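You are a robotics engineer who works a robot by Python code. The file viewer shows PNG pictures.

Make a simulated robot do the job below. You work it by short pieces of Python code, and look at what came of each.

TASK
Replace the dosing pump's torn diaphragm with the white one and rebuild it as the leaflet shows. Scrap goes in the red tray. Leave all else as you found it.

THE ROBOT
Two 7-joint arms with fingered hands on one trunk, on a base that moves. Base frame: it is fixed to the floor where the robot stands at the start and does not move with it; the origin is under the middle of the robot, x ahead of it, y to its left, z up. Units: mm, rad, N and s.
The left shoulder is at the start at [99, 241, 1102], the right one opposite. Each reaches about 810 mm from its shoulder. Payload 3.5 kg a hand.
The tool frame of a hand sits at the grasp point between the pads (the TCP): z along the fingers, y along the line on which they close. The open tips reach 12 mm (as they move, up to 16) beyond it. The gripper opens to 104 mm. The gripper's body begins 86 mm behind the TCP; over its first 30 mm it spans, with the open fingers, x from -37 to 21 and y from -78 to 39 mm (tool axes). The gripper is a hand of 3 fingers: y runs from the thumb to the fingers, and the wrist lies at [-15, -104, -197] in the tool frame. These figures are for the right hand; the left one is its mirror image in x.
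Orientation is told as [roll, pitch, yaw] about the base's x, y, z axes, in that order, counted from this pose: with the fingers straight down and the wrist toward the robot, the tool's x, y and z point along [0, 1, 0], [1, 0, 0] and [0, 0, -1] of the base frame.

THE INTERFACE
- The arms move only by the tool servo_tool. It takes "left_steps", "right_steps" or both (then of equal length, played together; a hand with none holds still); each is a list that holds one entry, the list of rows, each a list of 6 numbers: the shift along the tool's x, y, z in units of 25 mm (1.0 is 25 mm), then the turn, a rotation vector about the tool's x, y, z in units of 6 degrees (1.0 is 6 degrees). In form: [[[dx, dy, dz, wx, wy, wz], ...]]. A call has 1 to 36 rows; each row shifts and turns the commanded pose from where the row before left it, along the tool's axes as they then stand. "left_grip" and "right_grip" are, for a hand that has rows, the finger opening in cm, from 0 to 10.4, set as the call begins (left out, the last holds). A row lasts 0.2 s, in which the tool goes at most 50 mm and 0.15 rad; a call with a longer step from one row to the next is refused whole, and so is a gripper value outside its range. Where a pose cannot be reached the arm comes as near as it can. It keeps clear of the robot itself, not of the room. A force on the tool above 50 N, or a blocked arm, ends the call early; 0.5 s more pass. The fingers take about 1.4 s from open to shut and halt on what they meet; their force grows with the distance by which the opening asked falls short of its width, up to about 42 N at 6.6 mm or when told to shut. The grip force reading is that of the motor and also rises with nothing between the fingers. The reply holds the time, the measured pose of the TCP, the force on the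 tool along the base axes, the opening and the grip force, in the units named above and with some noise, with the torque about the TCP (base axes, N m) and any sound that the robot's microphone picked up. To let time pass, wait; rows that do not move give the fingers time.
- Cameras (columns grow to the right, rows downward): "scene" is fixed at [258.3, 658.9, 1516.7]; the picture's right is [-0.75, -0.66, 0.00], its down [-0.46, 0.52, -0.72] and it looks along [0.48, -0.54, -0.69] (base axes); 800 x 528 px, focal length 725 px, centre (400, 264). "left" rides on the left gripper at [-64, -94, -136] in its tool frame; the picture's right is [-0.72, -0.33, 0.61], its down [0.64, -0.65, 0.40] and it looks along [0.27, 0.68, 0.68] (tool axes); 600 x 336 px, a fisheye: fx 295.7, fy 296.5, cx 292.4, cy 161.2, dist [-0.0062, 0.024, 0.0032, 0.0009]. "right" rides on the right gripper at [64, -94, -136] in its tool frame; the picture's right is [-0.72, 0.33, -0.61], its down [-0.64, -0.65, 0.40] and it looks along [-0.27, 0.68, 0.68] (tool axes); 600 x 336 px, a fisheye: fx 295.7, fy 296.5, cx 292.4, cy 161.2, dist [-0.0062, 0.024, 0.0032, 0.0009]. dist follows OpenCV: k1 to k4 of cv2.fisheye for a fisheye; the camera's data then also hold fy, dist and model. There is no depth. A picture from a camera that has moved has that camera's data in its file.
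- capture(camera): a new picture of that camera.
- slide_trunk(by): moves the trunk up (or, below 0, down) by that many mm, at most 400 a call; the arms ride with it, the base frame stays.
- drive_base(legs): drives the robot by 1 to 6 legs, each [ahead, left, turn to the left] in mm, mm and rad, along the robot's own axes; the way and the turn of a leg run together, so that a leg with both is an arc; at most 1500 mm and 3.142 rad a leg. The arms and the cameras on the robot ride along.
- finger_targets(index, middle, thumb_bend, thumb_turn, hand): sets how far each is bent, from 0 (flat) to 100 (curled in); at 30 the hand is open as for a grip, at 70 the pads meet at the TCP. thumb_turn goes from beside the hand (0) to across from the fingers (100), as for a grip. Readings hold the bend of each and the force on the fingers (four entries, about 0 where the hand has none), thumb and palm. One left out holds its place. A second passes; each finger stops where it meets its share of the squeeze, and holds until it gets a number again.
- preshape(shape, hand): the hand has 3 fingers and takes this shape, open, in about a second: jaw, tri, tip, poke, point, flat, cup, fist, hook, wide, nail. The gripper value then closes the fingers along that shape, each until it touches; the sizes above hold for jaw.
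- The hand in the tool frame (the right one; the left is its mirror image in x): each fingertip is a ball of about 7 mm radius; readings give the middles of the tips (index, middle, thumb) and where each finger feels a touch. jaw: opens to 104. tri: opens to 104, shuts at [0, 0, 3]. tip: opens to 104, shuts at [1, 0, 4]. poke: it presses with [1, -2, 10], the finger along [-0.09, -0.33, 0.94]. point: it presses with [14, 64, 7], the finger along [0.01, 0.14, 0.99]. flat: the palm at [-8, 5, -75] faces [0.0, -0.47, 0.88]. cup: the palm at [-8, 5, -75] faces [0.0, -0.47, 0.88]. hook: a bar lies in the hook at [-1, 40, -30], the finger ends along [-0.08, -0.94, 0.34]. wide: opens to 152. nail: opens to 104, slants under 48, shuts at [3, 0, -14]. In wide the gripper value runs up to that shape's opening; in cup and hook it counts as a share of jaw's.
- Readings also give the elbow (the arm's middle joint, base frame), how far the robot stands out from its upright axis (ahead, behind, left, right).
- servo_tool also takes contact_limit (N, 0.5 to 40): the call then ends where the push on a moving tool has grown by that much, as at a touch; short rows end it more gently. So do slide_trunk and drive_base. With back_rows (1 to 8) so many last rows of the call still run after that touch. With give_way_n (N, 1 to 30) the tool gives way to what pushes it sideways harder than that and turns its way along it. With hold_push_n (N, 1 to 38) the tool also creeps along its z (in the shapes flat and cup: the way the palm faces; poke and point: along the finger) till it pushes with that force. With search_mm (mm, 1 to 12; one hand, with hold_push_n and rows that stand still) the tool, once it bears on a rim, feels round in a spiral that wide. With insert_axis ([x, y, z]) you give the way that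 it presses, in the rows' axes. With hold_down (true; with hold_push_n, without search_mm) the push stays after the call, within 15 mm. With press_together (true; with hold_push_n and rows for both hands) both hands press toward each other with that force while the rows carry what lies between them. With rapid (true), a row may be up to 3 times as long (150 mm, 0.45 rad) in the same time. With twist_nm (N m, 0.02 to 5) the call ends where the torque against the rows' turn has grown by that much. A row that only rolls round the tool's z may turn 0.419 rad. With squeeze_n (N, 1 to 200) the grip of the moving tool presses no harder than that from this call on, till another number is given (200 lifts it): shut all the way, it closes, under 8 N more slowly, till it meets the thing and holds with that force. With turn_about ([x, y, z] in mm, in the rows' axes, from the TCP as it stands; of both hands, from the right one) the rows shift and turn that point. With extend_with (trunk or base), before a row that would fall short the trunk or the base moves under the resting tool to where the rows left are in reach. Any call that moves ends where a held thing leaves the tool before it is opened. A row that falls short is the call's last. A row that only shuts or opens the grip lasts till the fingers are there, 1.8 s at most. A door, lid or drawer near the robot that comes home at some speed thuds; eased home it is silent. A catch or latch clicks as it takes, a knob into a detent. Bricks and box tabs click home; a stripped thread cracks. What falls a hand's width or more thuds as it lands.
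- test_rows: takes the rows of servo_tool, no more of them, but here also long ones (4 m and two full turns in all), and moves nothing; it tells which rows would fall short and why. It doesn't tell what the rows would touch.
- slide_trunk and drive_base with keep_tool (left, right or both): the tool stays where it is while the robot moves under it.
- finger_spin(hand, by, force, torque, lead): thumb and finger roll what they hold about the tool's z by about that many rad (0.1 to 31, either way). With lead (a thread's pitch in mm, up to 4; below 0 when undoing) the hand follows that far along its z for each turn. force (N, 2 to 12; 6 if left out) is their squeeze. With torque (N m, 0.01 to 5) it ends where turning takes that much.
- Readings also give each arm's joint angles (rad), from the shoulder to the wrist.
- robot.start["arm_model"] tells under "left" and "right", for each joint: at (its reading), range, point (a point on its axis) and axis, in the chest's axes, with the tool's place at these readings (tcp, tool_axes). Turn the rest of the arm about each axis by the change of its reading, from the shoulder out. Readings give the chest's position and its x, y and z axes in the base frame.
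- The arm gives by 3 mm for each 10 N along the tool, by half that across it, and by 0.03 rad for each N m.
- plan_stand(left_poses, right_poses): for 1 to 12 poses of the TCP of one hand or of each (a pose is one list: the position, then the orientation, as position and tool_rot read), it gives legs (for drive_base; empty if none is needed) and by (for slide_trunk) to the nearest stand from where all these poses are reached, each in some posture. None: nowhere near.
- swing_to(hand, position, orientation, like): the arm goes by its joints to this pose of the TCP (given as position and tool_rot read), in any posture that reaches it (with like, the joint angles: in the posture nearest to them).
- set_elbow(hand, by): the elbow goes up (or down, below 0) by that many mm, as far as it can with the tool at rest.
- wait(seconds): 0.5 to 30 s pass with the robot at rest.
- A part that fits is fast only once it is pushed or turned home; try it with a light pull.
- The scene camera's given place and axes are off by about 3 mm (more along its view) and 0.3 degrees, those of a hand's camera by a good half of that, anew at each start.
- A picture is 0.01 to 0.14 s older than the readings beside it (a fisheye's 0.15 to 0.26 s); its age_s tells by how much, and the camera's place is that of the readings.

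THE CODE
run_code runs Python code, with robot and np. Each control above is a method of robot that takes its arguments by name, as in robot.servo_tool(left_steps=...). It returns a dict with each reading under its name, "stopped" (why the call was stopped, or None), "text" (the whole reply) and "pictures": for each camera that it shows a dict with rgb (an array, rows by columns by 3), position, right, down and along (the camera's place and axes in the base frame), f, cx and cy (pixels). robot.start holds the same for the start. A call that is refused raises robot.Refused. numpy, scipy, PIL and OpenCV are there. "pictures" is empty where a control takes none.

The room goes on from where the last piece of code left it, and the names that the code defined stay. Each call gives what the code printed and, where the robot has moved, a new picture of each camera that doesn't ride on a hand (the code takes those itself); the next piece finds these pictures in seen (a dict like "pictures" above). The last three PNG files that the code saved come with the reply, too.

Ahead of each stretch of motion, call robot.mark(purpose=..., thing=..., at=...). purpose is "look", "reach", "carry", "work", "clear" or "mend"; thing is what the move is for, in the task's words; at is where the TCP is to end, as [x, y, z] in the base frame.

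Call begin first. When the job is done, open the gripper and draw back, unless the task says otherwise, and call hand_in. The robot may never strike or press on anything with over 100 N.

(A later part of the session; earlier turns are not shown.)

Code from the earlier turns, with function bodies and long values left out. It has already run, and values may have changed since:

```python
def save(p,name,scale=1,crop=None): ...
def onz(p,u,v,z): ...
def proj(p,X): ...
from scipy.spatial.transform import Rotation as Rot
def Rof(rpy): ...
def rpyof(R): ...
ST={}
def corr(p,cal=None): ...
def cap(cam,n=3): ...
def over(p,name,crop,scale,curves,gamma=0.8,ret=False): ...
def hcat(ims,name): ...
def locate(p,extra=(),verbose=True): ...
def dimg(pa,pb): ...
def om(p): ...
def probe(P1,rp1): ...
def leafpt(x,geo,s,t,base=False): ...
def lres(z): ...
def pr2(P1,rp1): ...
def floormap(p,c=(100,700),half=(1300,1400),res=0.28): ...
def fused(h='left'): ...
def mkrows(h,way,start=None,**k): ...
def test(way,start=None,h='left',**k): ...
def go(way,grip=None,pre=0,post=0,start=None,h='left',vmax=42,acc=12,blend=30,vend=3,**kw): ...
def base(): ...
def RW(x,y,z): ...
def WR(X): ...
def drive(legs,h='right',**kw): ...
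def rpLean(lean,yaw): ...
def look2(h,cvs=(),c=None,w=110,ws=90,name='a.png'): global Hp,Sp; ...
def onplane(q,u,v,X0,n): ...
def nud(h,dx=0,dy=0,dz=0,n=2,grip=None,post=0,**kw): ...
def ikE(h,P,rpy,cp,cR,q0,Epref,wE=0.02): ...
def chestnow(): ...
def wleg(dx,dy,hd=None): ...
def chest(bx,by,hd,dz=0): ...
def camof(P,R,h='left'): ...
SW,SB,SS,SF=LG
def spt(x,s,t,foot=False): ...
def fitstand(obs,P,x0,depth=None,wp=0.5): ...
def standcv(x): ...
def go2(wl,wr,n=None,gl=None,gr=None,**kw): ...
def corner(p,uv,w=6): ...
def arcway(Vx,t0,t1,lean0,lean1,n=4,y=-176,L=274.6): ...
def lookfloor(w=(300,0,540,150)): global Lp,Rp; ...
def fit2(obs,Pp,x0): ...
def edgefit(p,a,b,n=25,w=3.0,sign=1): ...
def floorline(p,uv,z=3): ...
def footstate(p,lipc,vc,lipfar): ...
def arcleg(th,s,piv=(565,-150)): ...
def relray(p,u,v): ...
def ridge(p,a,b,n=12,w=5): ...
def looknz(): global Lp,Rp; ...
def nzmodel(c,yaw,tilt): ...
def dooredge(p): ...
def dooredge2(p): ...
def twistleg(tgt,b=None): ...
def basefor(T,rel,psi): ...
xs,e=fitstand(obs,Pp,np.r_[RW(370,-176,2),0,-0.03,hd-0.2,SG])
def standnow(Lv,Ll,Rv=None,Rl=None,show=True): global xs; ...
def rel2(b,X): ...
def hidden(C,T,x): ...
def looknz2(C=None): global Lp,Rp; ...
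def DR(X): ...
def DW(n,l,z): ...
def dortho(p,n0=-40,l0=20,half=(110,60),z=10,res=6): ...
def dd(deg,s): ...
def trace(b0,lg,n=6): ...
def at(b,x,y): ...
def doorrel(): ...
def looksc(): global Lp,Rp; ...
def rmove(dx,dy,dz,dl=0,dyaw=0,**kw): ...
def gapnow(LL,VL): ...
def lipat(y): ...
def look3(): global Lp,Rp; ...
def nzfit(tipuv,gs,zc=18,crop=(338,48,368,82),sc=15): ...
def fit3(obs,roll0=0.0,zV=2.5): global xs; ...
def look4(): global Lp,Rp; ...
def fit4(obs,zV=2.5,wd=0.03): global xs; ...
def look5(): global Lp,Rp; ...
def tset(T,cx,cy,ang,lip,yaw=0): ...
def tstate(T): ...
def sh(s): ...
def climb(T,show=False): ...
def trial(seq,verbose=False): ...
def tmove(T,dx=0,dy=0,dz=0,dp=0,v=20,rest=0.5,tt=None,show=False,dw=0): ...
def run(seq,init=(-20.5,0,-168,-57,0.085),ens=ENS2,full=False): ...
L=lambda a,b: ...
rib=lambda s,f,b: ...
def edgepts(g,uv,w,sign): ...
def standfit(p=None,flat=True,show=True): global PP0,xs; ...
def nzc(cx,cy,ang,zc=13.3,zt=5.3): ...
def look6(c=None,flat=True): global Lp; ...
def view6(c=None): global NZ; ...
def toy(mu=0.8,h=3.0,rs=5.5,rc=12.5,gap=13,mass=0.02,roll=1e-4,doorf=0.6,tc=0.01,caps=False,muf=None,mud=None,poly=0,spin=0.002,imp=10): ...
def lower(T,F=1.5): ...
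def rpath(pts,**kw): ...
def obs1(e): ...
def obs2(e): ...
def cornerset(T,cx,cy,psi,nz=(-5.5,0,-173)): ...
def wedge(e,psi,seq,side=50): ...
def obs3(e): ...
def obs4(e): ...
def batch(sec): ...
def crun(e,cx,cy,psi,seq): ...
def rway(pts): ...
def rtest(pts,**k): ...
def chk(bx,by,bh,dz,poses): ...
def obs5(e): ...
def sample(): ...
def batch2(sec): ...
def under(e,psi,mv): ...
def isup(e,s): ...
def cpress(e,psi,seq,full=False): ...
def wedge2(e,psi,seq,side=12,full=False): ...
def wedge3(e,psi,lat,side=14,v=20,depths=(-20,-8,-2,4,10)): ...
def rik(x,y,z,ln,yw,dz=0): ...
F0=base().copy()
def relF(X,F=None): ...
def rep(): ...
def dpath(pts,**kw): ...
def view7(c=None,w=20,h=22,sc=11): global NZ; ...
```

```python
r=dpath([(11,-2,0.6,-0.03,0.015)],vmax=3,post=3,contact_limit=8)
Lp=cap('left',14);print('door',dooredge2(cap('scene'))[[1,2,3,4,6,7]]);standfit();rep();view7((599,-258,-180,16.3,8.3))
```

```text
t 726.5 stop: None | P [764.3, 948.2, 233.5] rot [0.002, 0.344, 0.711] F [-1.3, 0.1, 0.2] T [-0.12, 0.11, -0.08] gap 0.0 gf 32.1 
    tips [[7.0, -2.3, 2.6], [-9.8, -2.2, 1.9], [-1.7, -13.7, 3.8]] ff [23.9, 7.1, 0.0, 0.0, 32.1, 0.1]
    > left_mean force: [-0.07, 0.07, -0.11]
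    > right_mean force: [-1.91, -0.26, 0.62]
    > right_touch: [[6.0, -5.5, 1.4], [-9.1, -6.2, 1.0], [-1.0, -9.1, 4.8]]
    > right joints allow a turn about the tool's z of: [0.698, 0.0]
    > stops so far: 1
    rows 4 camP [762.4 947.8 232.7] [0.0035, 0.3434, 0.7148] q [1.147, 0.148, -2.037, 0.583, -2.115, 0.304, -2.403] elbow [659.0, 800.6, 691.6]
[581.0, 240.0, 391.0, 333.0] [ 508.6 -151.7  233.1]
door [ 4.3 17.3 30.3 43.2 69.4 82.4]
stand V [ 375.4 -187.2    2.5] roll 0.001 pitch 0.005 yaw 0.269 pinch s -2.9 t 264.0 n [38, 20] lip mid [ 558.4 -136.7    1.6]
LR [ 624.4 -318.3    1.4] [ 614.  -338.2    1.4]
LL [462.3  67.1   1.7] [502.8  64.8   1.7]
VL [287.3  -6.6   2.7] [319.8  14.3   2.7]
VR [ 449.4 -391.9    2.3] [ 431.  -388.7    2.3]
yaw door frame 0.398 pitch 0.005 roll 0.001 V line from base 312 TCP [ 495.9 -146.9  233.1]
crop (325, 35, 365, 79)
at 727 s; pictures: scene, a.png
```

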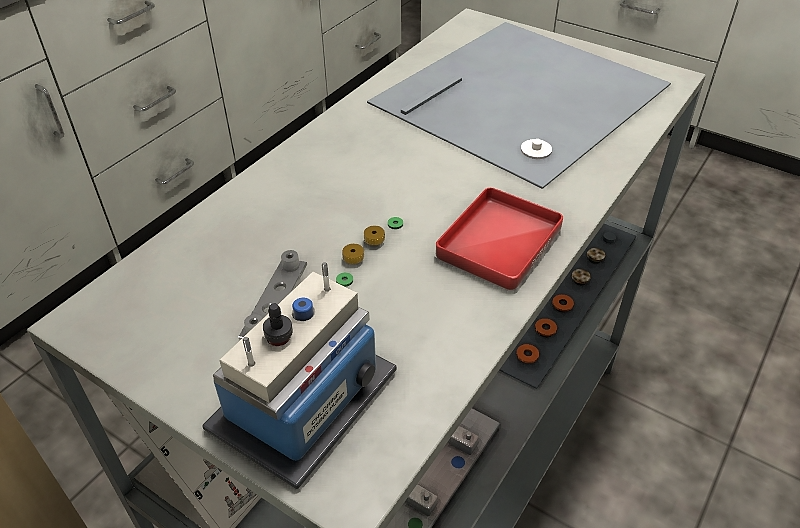

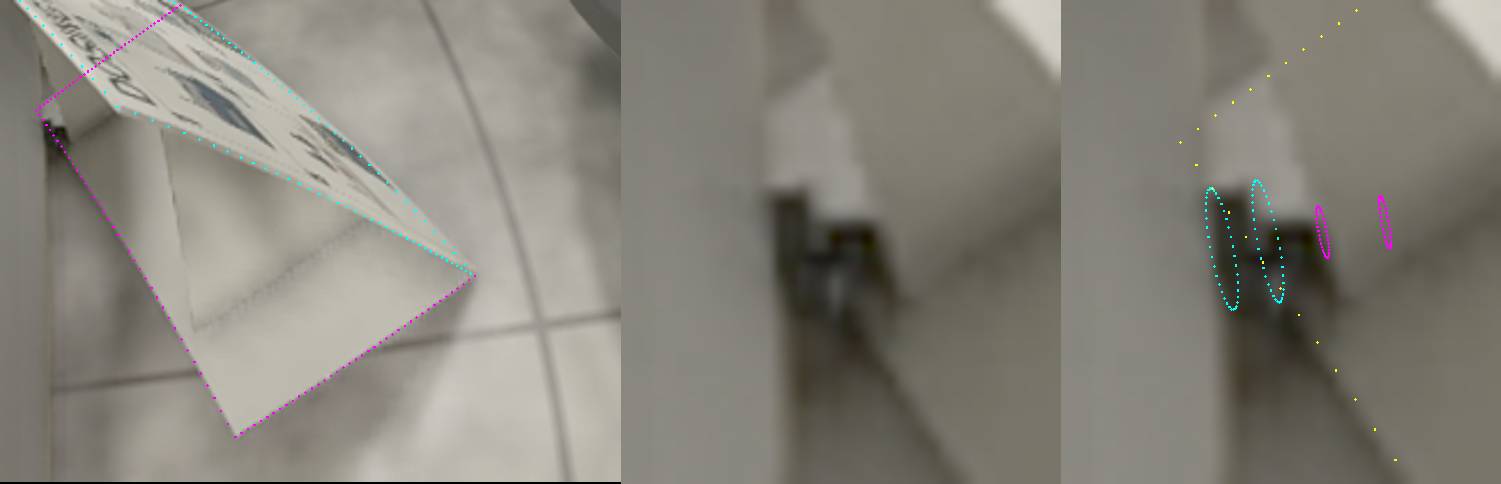

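```python
r=dpath([(10,1,0.4,-0.035,0.0)],vmax=3,post=3,contact_limit=8)
Lp=cap('left',14);print('door',dooredge2(cap('scene'))[[1,2,3,4,6,7]]);standfit();rep();view7((600,-255,-180,16.3,8.3))
```

```text
t 728.1 stop: None | P [773.6, 950.8, 234.1] rot [-0.002, 0.312, 0.714] F [-0.5, 0.2, -0.9] T [-0.14, 0.11, -0.09] gap 0.0 gf 32.1 
    tips [[6.2, -1.1, 2.9], [-9.9, -1.1, 1.4], [-1.7, -13.7, 3.8]] ff [23.9, 7.9, 0.0, 0.0, 31.4, 0.0]
    > left_mean force: [-0.1, 0.18, -0.51]
    > right_mean force: [-0.59, 0.25, -0.66]
    > right_touch: [[5.6, -5.3, 0.5], [-10.8, -6.1, 1.1], [-0.6, -9.0, 4.3]]
    > right joints allow a turn about the tool's z of: [0.698, 0.0]
    > stops so far: 1
    rows 4 camP [773.1 951.1 233. ] [-0.0012, 0.313, 0.7123] q [1.143, 0.136, -2.037, 0.545, -2.117, 0.271, -2.41] elbow [654.5, 800.4, 691.6]
[589.0, 240.0, 391.0, 329.0] [ 519.  -152.4  233.6]
door [ 4.2 17.3 30.3 43.2 69.3 82.4]
stand V [ 386.3 -189.9    2.5] roll 0.001 pitch 0.007 yaw 0.286 pinch s -3.1 t 264.3 n [34, 20] lip mid [ 568.4 -136.3    1.2]
LR [ 637.5 -315.2    1. ] [ 627.4 -336.9    1. ]
LL [469.   67.4   1.4] [509.5  64.2   1.4]
VL [295.2  -9.2   2.7] [327.3  10.7   2.7]
VR [ 463.8 -391.8    2.3] [ 445.2 -390.4    2.3]
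yaw door frame 0.415 pitch 0.007 roll 0.001 V line from base 317 TCP [ 506.3 -146.2  233.6]
crop (325, 36, 365, 80)
at 728 s; pictures: scene, a.png
```

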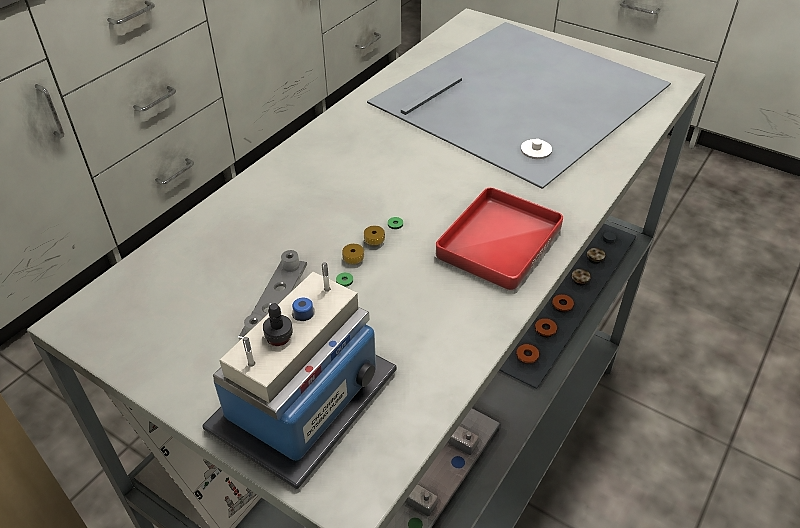

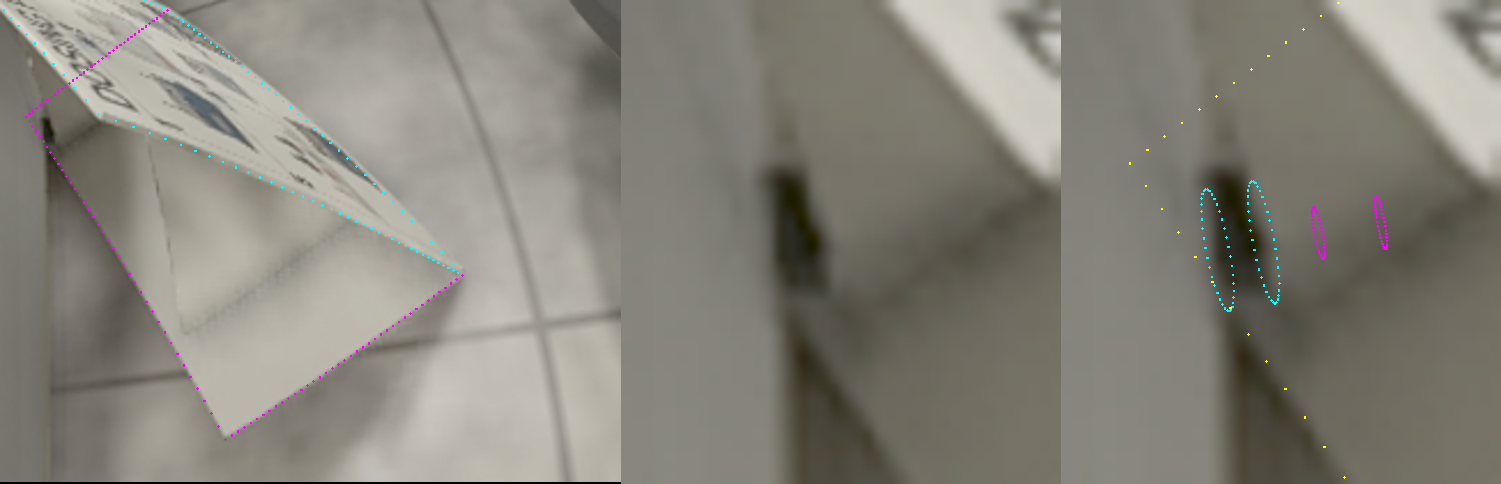

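```python
r=dpath([(-38,48,0.3,0.0,-0.2)],vmax=5,acc=1.5,vend=1,post=3,contact_limit=7)
Lp=cap('left',14);print('door',dooredge2(cap('scene'))[[1,2,3,4,6,7]]);xs[5]-=0.05;standfit();rep();view7((555,-212,-180,16.3,8.3),w=26,h=26,sc=9)
```

```text
t 732.1 stop: None | P [726.2, 988.4, 233.2] rot [-0.003, 0.306, 0.52] F [0.1, -0.3, 0.3] T [-0.16, 0.03, 0.11] gap 0.0 gf 32.0 
    tips [[4.7, -2.5, 0.7], [-11.0, 1.5, 2.0], [-4.7, -12.6, 4.0]] ff [18.2, 13.6, 0.0, 0.1, 31.5, 0.0]
    > left_mean force: [0.02, -0.04, -0.03]
    > right_mean force: [0.72, -0.22, -0.4]
    > right_touch: [[4.9, -7.0, -0.7], [-11.6, -3.5, 2.1], [-3.5, -8.7, 5.2]]
    > right joints allow a turn about the tool's z of: [0.524, -0.175]
    > stops so far: 1
    rows 16 camP [725.3 988.8 233.4] [-0.0004, 0.3058, 0.521] q [1.077, 0.127, -1.878, 0.724, -2.658, 0.511, -1.829] elbow [643.0, 801.7, 681.0]
[572.0, 240.0, 391.0, 325.0] [ 487.3 -100.7  233.3]
door [ 4.2 17.3 30.3 43.2 69.3 82.4]
stand V [ 360.8 -151.2    2.5] roll 0.002 pitch 0.003 yaw 0.396 pinch s -3.4 t 263.6 n [36, 20] lip mid [536. -78.   2.]
LR [ 618.3 -251.2    1.6] [ 616.6 -270.9    1.6]
LL [408.9 110.6   2.3] [455.5 114.9   2.3]
VL [244.6  15.6   2.8] [280.3  41.7   2.8]
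VR [ 454.  -346.3    2.2] [ 441.4 -344.1    2.2]
yaw door frame 0.525 pitch 0.003 roll 0.002 V line from base 275 TCP [468.2 -99.  233.3]
crop (338, 38, 390, 90)
at 732 s; pictures: scene, a.png
```

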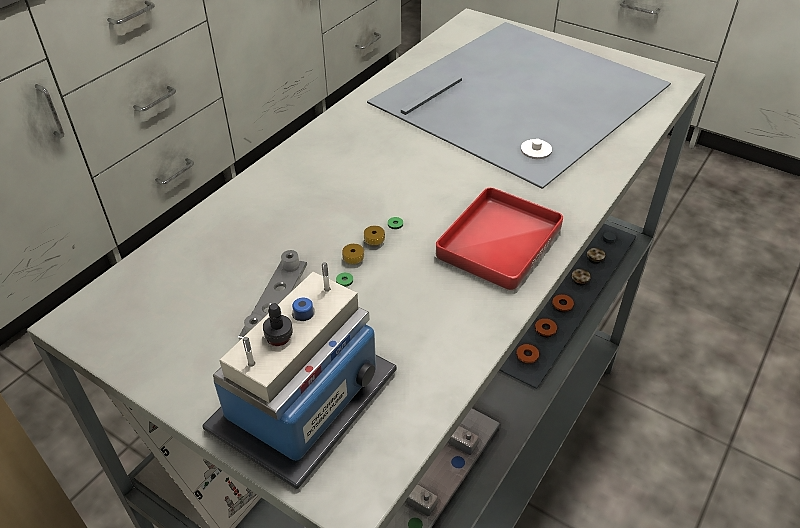

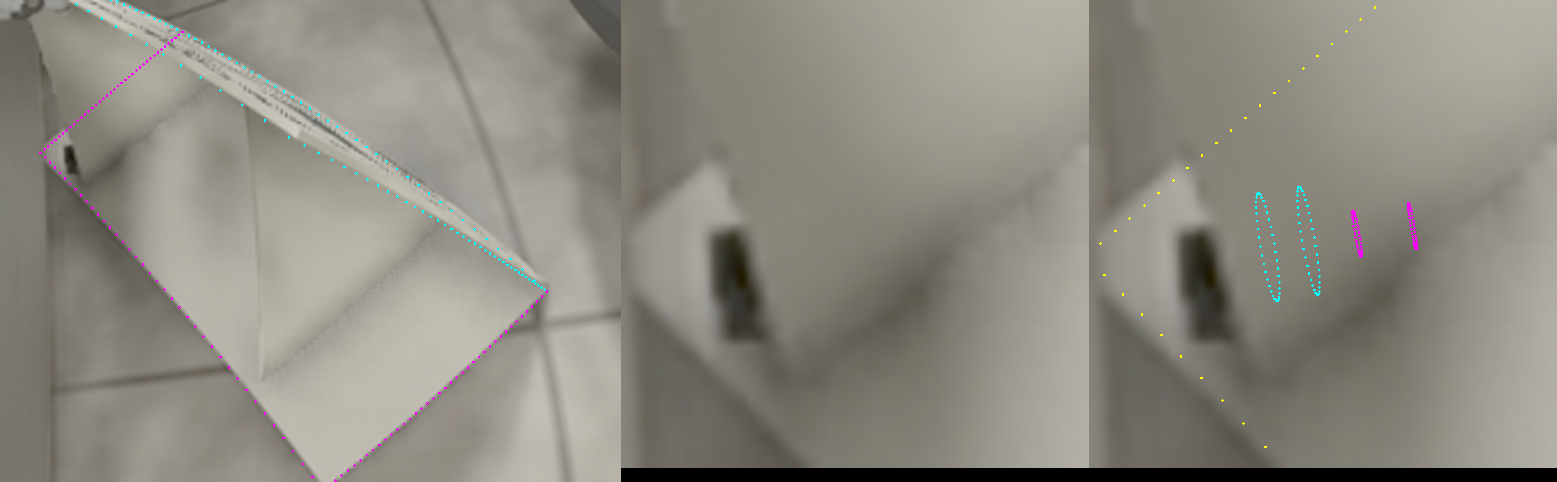

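```python
r=dpath([(-6,-6,3.8,-0.02,-0.07)],vmax=2,acc=1,vend=1,post=4,contact_limit=6)
Lp=cap('left',14);print('door',dooredge2(cap('scene'))[[1,2,3,4,6,7]]);save(Lp,'b.png',2)
```

```text
t 735.7 stop: None | P [720.6, 983.9, 238.6] rot [0.003, 0.286, 0.451] F [1.5, 1.6, 3.6] T [-0.15, 0.05, 0.15] gap 0.0 gf 32.0 
    tips [[4.7, -2.5, 0.7], [-10.2, 1.9, 1.2], [-2.8, -13.8, 4.2]] ff [17.9, 16.5, 0.0, 0.0, 34.3, 0.0]
    > left_mean force: [-0.12, 0.11, 0.14]
    > right_mean force: [1.38, 1.66, 3.03]
    > right_touch: [[3.9, -6.9, -0.5], [-11.6, -1.9, 0.8], [-1.7, -9.1, 4.6]]
    > right joints allow a turn about the tool's z of: [0.698, -0.873]
    > stops so far: 1
    rows 13 camP [718.6 983.1 238. ] [0.0039, 0.2851, 0.4533] q [1.058, 0.183, -1.838, 0.836, -2.796, 0.585, -1.674] elbow [644.4, 783.0, 676.8]
[572.0, 240.0, 391.0, 342.0] [ 479.7 -103.4  238.3]
door [ 4.3 17.2 30.3 43.2 69.4 82.4]
at 736 s; pictures: scene, b.png
```

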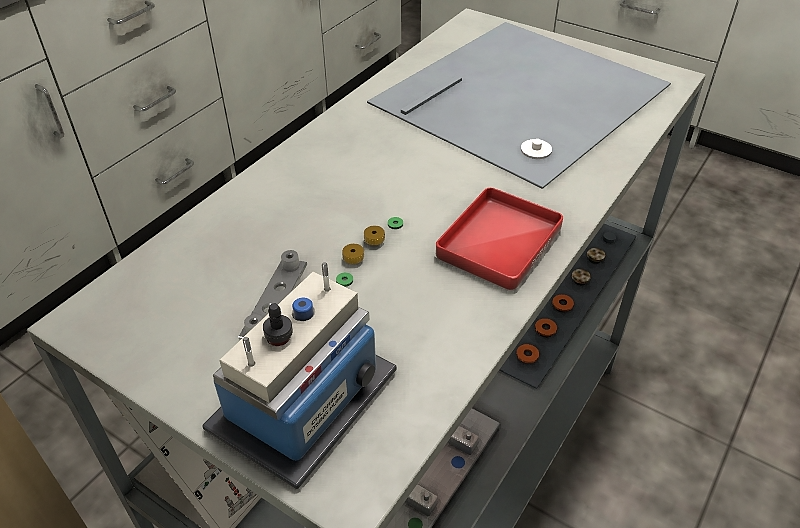

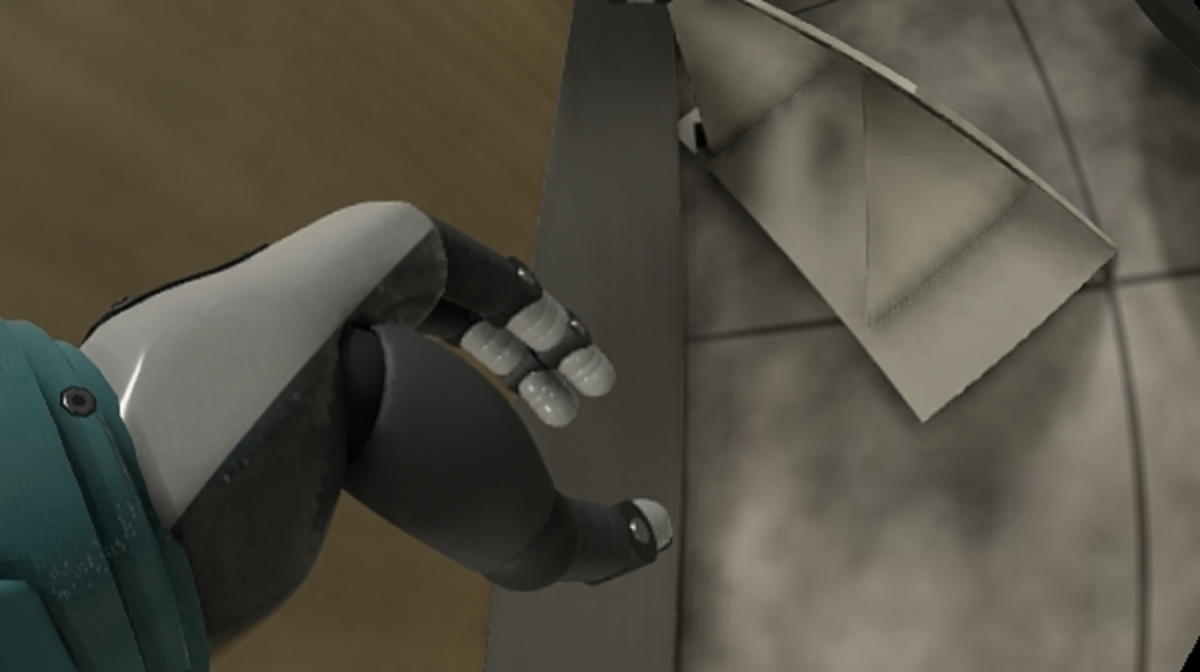

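```python
fit4([(Lp,'LL',(461.3,210.6)),(Lp,'VL',(557.8,124.3)),(Lp,'lip',(356,86))],wd=0.3);standfit();rep();view7((577,-207,-174,22,14),w=24,h=24,sc=10)
for uv in [(339.7,20),(340.3,90),(341.5,140)]: print(relF(onz(corr(Lp),*uv,13)))
```

```text
[624.929, 895.884, 2.015, -0.0, -0.032, 0.758, -1.965, 266.519] [ 0.  -0.1  0.1  0.   0.   0.2  0.2  0.4  0.  -0.4 -0.2 -0. ] yaw 0.407
stand V [ 360.9 -151.9    2.6] roll 0.001 pitch -0.035 yaw 0.404 pinch s -2.3 t 264.0 n [38, 20] lip mid [535.3 -77.3   9.1]
LR [ 619.  -249.6    9. ] [ 617.5 -269.5    9. ]
LL [406.6 110.4   9.3] [453.1 114.9   9.3]
VL [243.2  14.    2.7] [278.7  40.3   2.7]
VR [ 455.6 -346.1    2.4] [ 443.  -344.1    2.4]
yaw door frame 0.533 pitch -0.035 roll 0.001 V line from base 272 TCP [ 461.  -102.6  238.3]
crop (331, 46, 379, 94)
[ 604.9 -404.2   13. ]
[ 602.6 -164.9   13. ]
[597.6 -46.2  13. ]
at 736 s; pictures: a.png
```

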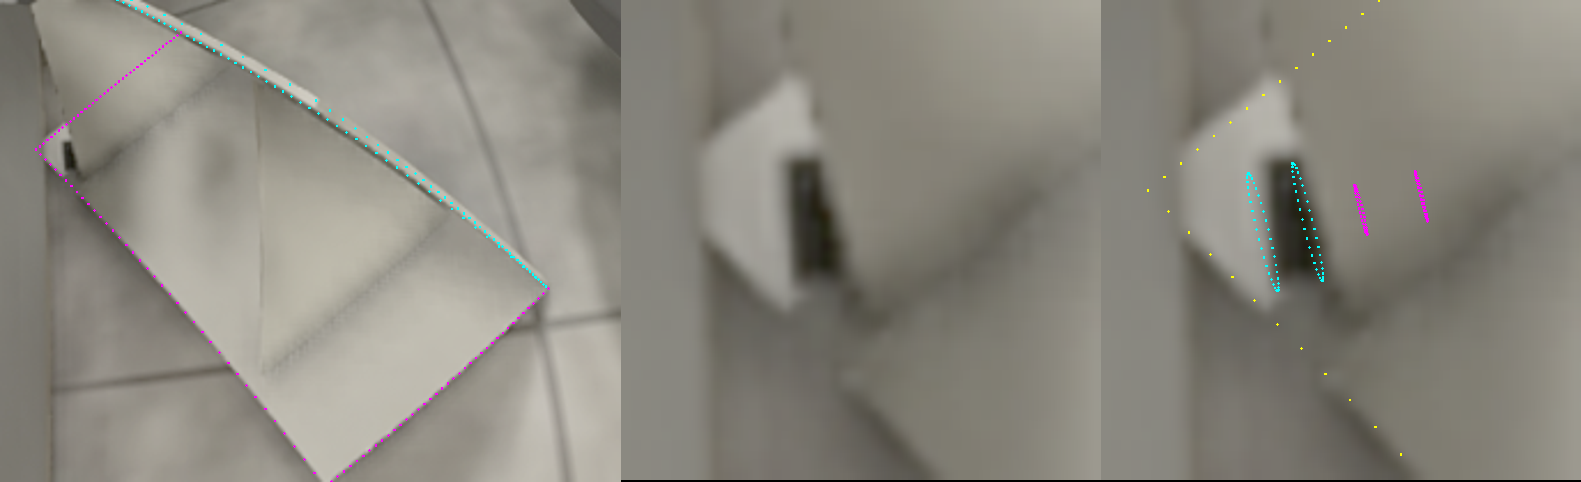

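```python
r=dpath([(1,-10,-1.5,0.01,0.03),(-2,-42,-3.5,0.02,0.06)],vmax=4,acc=1.5,vend=1,post=3,contact_limit=6)
Lp=cap('left',14);print('door',dooredge2(cap('scene'))[[1,2,3,4,6,7]]);save(Lp,'b.png',2)
```

```text
t 739.1 stop: None | P [725.8, 944.1, 237.5] rot [0.01, 0.307, 0.511] F [0.3, 3.8, 4.9] T [-0.15, 0.12, 0.02] gap 0.0 gf 32.3 
    tips [[6.1, -2.9, 0.7], [-10.8, -0.4, 2.0], [-2.3, -12.3, 4.1]] ff [22.0, 13.8, 0.1, 0.0, 35.7, 0.0]
    > left_mean force: [-0.19, 0.41, 0.53]
    > right_mean force: [0.3, 3.47, 4.57]
    > right_touch: [[4.3, -6.1, 0.7], [-11.0, -4.2, 0.9], [-1.2, -9.3, 5.2]]
    > right joints allow a turn about the tool's z of: [0.873, -0.524]
    > stops so far: 1
    rows 13 camP [725.9 944.3 234.5] [0.009, 0.3067, 0.5095] q [1.075, 0.286, -1.873, 0.904, -2.761, 0.52, -1.737] elbow [657.4, 755.5, 685.9]
[572.0, 240.0, 391.0, 373.0] [ 472.1 -142.4  236. ]
door [ 4.2 17.3 30.3 43.2 69.4 82.4]
at 739 s; pictures: scene, b.png
```

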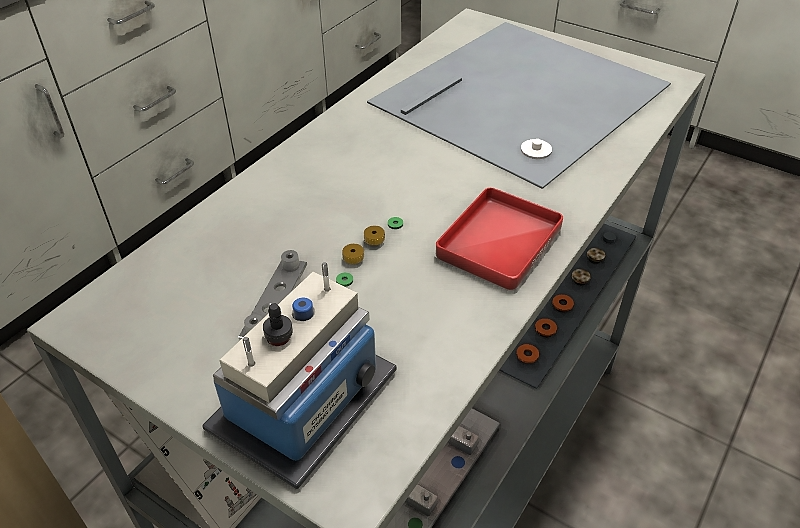

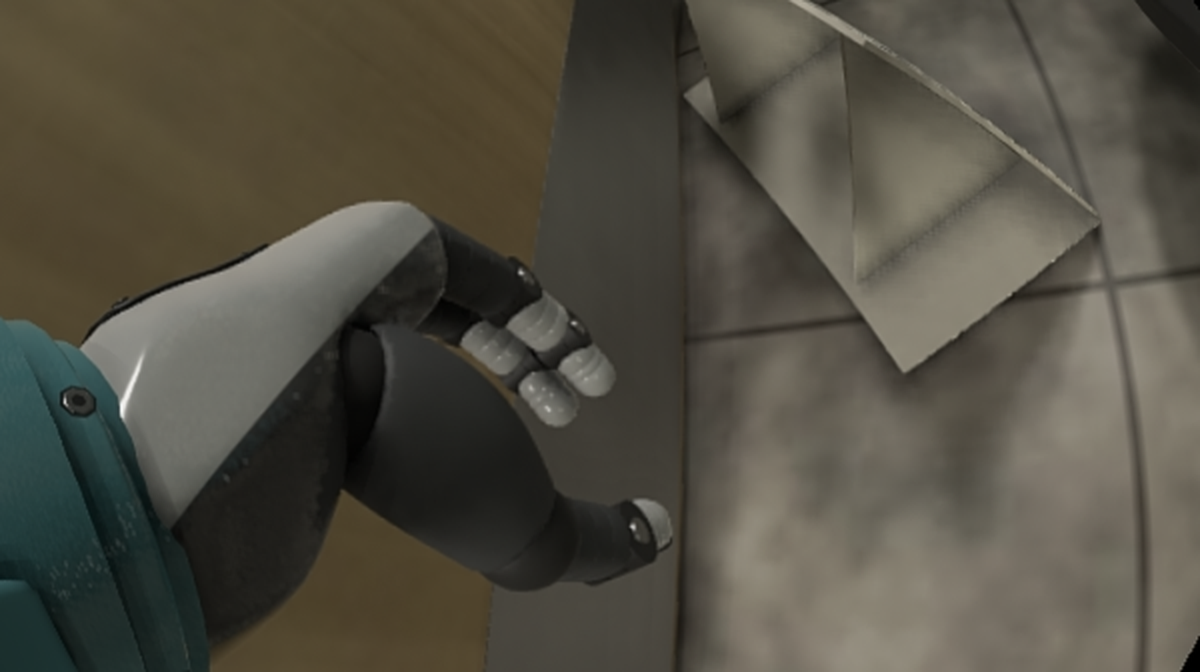

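```python
fit4([(Lp,'LL',(452,186.5)),(Lp,'VL',(550.5,110)),(Lp,'LR',(341.5,48))],wd=0.3);standfit();rep()
hcat([over(Lp,None,(325,0,445,110),7,[],gamma=0.45)],'a.png')
Rp=cap('right',8);over(Rp,'b.png',(0,0,600,336),2,[],gamma=0.6)
ps=cap('scene',4);over(ps,'c.png',(0,330,330,528),4,[],gamma=0.6)
```

```text
[623.088, 862.527, 2.034, 0.001, -0.023, 0.689, -2.989, 266.051] [ 0.2  0.2 -0.3 -0.1  0.2 -0.1  0.1  0.1  0.6 -0.  -0.6 -0.2  0.1] yaw 0.338
stand V [ 347.8 -183.5    2.4] roll 0.001 pitch -0.021 yaw 0.336 pinch s -2.6 t 263.5 n [40, 20] lip mid [ 527.  -120.9    6.5]
LR [ 603.9 -300.8    6.3] [ 595.9 -318.3    6.3]
LL [416.5  72.9   6.6] [458.1  76.4   6.6]
VL [246.8 -12.2   2.6] [278.9  13.8   2.6]
VR [ 434.3 -385.9    2.2] [ 416.7 -380.8    2.2]
yaw door frame 0.465 pitch -0.021 roll 0.001 V line from base 268 TCP [ 458.4 -142.3  236. ]
at 739 s; pictures: a.png, b.png, c.png
```

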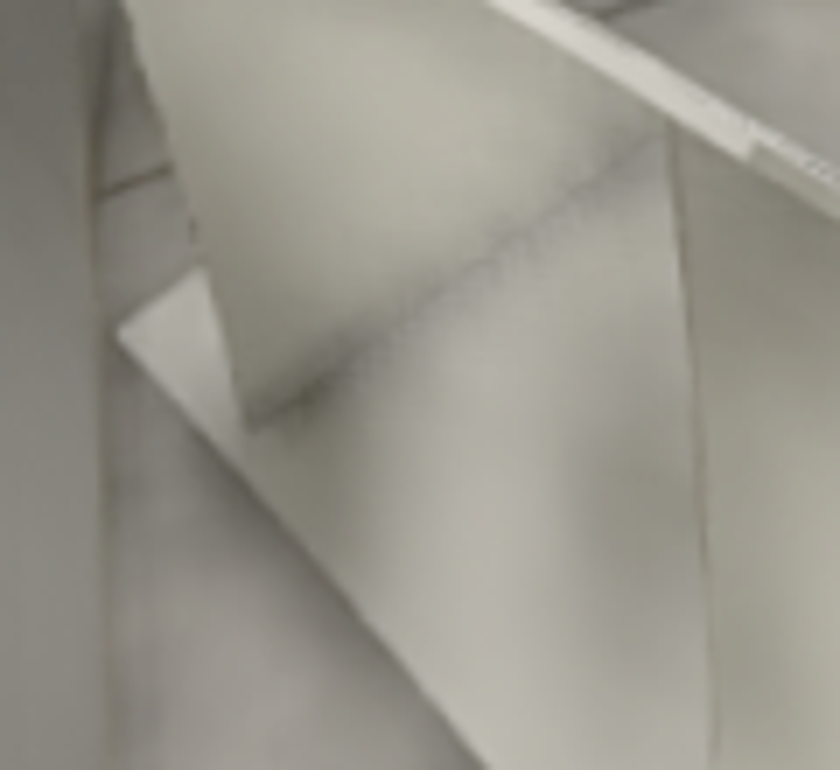

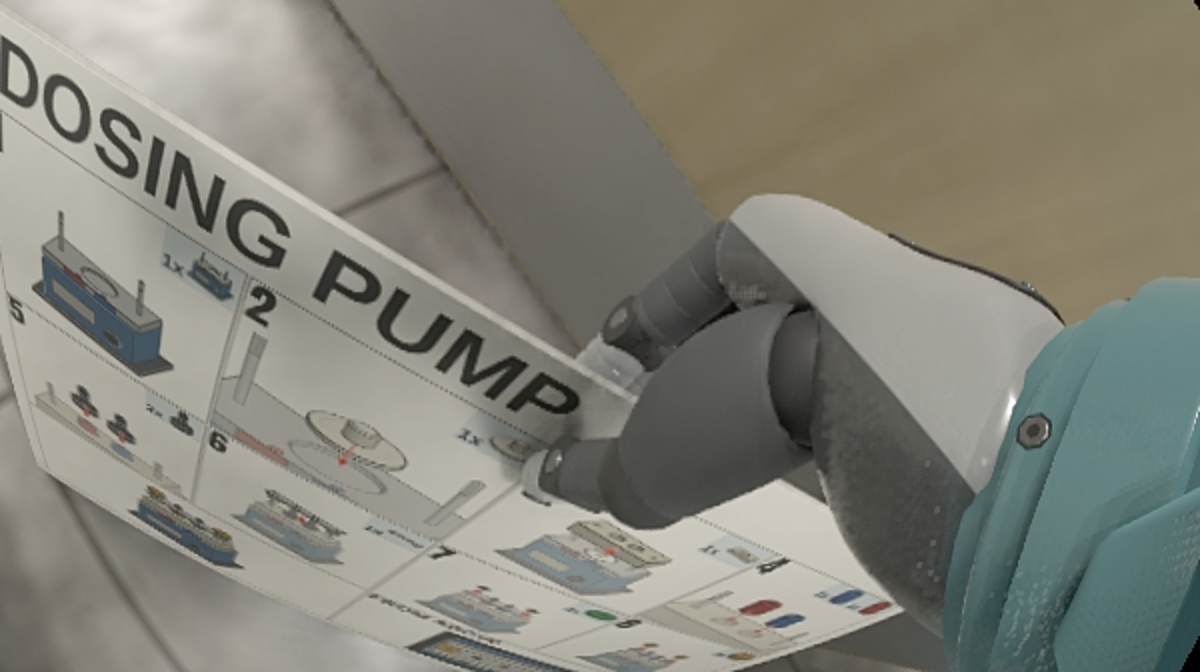

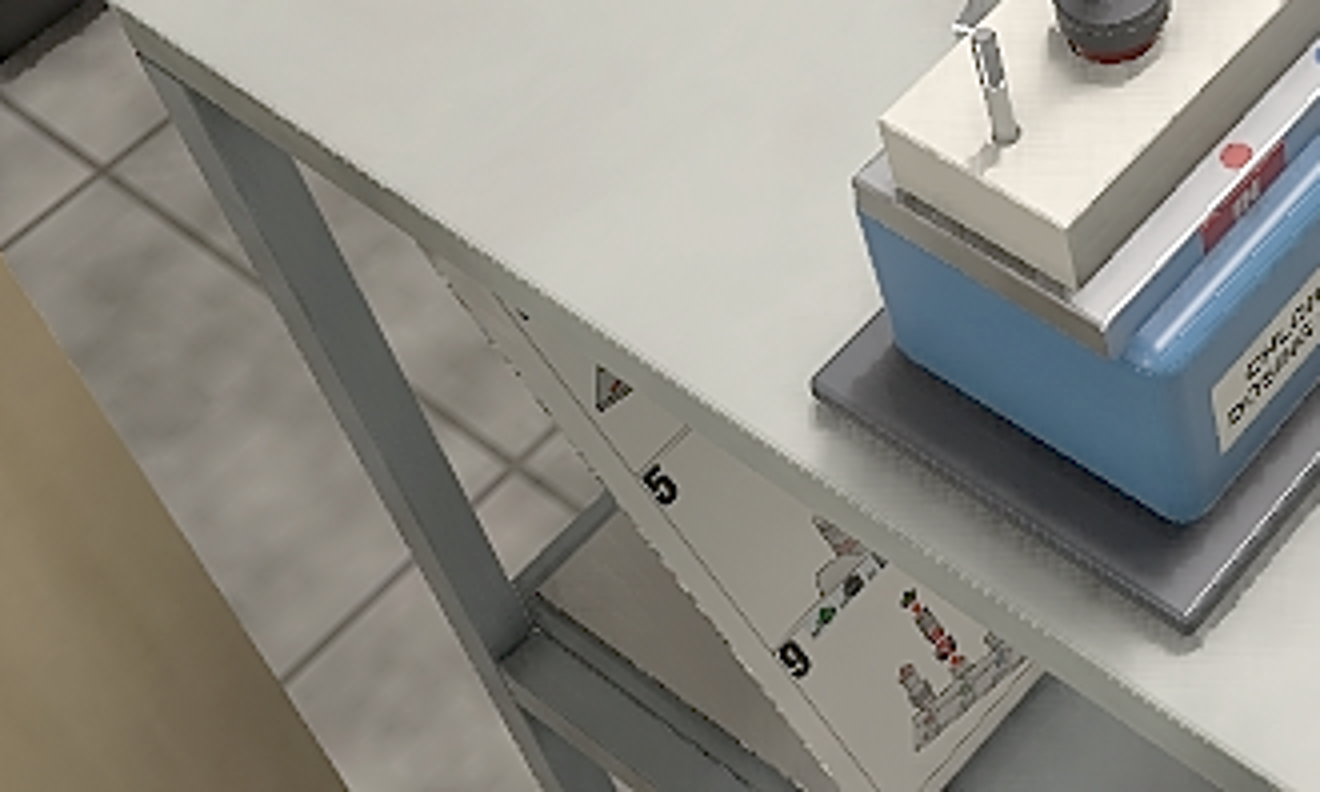

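```python
Lp=cap('left',30)
def instand(X):
    R_=Rot.from_euler('xyz',xs[3:6]).as_matrix();v=R_.T@(np.array(X)-xs[:3]);return 'behind lip %.0f, from right edge %.0f, height %.0f'%(SF-v[0],v[1]+SW/2,v[2])
for uv,z in [((352.4,33.6),28),((352.4,33.6),18),((355.3,37),19)]: print(uv,z,instand(onz(corr(Lp),*uv,z)))
def sw(back,D,hh): return xs[:3]+Rot.from_euler('xyz',xs[3:6]).as_matrix()@np.array([SF-back,D-SW/2,hh])
for ph in (24,45,60,75,90,120):
    a=np.radians(ph);print(ph,proj(corr(Lp),sw(59.5-52*np.cos(a),83-52*np.sin(a),13)).round(1))
over(Lp,'a.png',(335,15,385,70),16,[],gamma=0.6)
```

```text
(352.4, 33.6) 28 behind lip 39, from right edge 14, height 23
(352.4, 33.6) 18 behind lip 40, from right edge -1, height 13
(355.3, 37) 19 behind lip 39, from right edge 19, height 14
24 [[354.1  52.7]]
45 [[355.   46.6]]
60 [[357.2  42.1]]
75 [[360.6  37.8]]
90 [[365.   33.9]]
120 [[375.5  28.3]]
at 739 s; pictures: a.png
```

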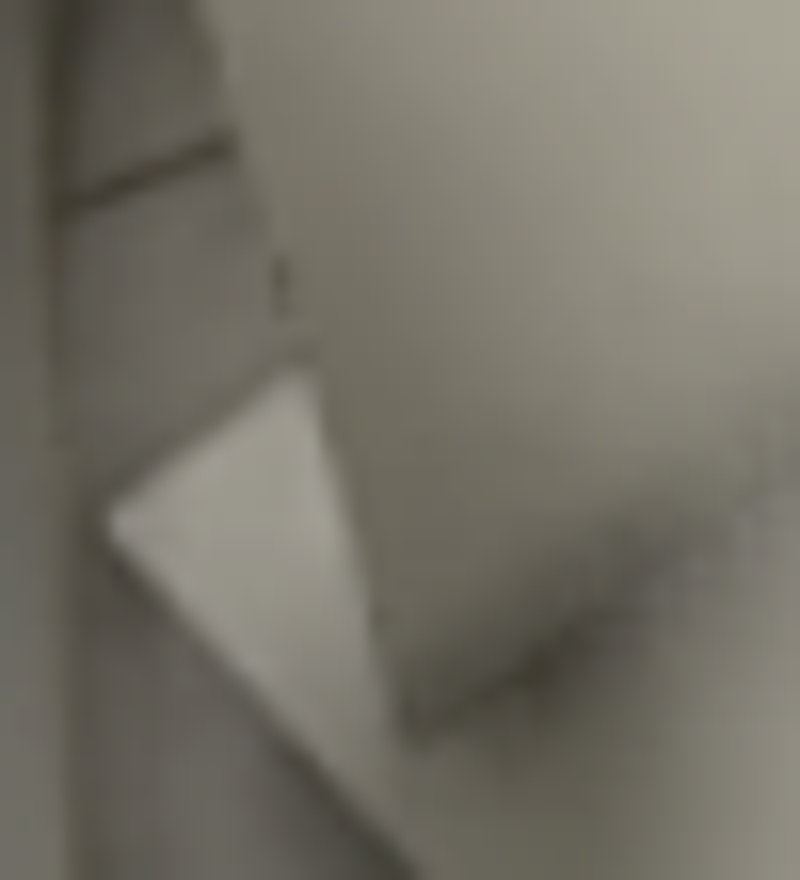

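```python
def wpath(pts,ax=None,**kw):
    "offsets in the door frame; turns as (roll,pitch,yaw) about the stand's level axes"
    Pr,rr=fused('right');a=xs[5] if ax is None else ax;Rz=Rot.from_euler('z',a).as_matrix();Rd=Rot.from_euler('z',F0[2]).as_matrix();w=[]
    for dx,dy,dz,ro,pi,yw in pts: w.append((Pr+Rd@np.array([dx,dy,dz]),rpyof(Rz@Rot.from_euler('xyz',[ro,pi,yw]).as_matrix()@Rz.T@Rof(rr))))
    k=dict(vmax=4,acc=1.2,vend=1,post=3,blend=6);k.update(kw)
    r=go(w,h='right',start=(Pr,rr),**k);print(r['stands out'],WR(fused('right')[0]));return r
r=wpath([(-3,-10,2,-0.02,0,0.01),(-24,-18,13,-0.07,0,0.04),(-44,-16,27,-0.12,0,0.06),(-52,-6,44,-0.16,0,0.06)],contact_limit=7)
Lp=cap('left',10);print('door',dooredge2(cap('scene'))[[1,2,3,4,6,7]]);over(Lp,'b.png',(0,0,600,336),2,[],gamma=0.7)
```

```text
t 744.5 stop: None | P [677.7, 922.9, 277.2] rot [-0.156, 0.272, 0.52] F [-0.3, 0.1, -2.4] T [0.06, 0.04, -0.02] gap 0.0 gf 31.5 
    tips [[5.4, -3.0, 0.6], [-11.0, -0.8, 1.3], [-1.5, -13.7, 3.7]] ff [21.1, 10.8, 0.0, 0.0, 31.4, 0.0]
    > left_mean force: [-0.04, 0.49, 0.04]
    > right_mean force: [-0.34, 0.11, -3.0]
    > right_touch: [[5.0, -7.3, 1.4], [-12.3, -5.2, 2.8], [0.7, -8.9, 4.7]]
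    > right joints allow a turn about the tool's z of: [1.396, 0.0]
    > stops so far: 1
    rows 23 camP [677.  924.4 276.3] [-0.155, 0.2699, 0.5205] q [1.342, 0.239, -2.41, 1.356, -2.862, 0.89, -1.182] elbow [700.0, 781.0, 728.8]
[572.0, 240.0, 390.0, 368.0] [ 419.5 -145.   276.7]
door [ 4.2 17.3 30.3 43.2 69.4 82.4]
at 745 s; pictures: scene, b.png
```

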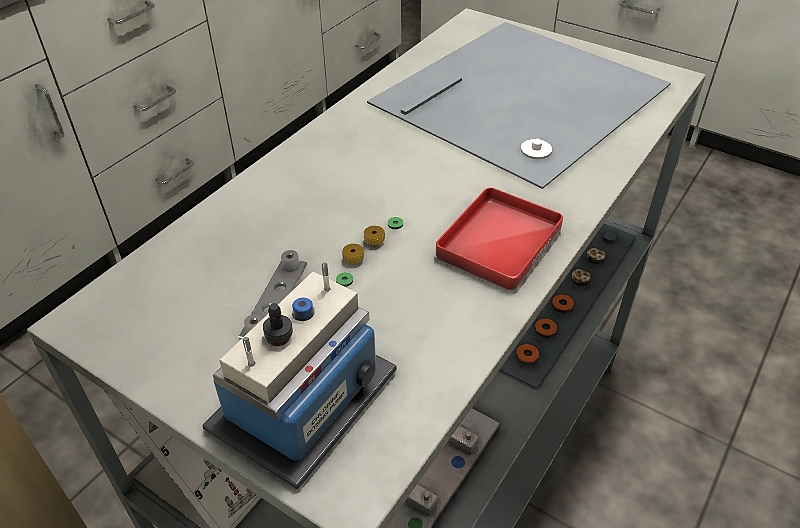

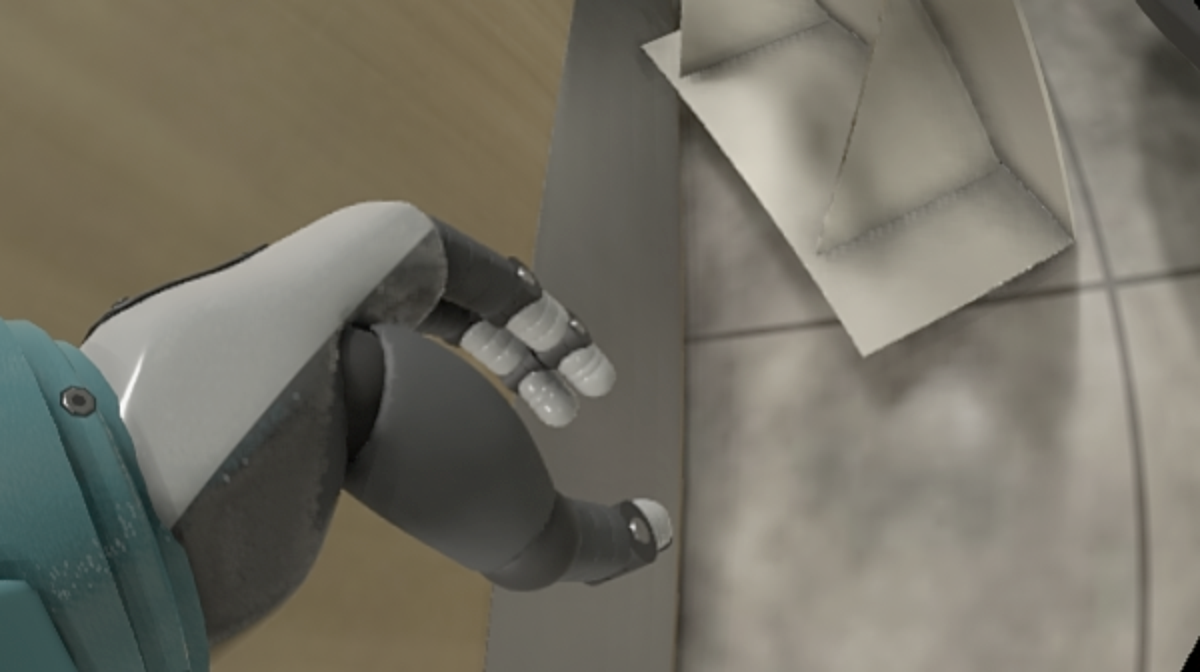

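```python
fit4([(Lp,'LL',(432.3,178.3)),(Lp,'VL',(537,121)),(Lp,'LR',(320.4,23))],zV=None,wd=0.3);rep()
ps=cap('scene',4);over(ps,'c.png',(0,330,330,528),4,[],gamma=0.6)
for n,X in dict(a=sw(170,70,13),b=sw(170,20,13),c=sw(50,-20,-30)).items(): print(n,X.round(),proj(corr(ps),X).round())
print(robot.wait(seconds=0.5)['right_mean force'] if False else ST['right_mean force'])
```

```text
[638.063, 873.394, 15.781, -0.084, -0.309, 0.674, -5.903, 267.44] [-0.   0.3 -0.2 -0.3  0.2  0.1 -0.3 -0.2  0.2 -0.2 -0.2] yaw 0.323
LR [ 606.1 -302.8   90.3] [ 597.8 -320.6   90.3]
LL [433.8  76.6  56.9] [475.8  77.9  56.9]
VL [271.1  -2.4  -0.9] [304.3  20.5  -0.9]
VR [ 443.4 -381.8   32.5] [ 426.3 -377.9   32.5]
yaw door frame 0.452 pitch -0.309 roll -0.084 V line from base 290 TCP [ 406.6 -151.7  276.7]
a [733. 773.  45.] [[148. 818.]]
b [763. 733.  49.] [[157. 781.]]
c [889. 778.  48.] [[ 93. 746.]]
[-0.34, 0.11, -3.0]
at 745 s; pictures: c.png
```

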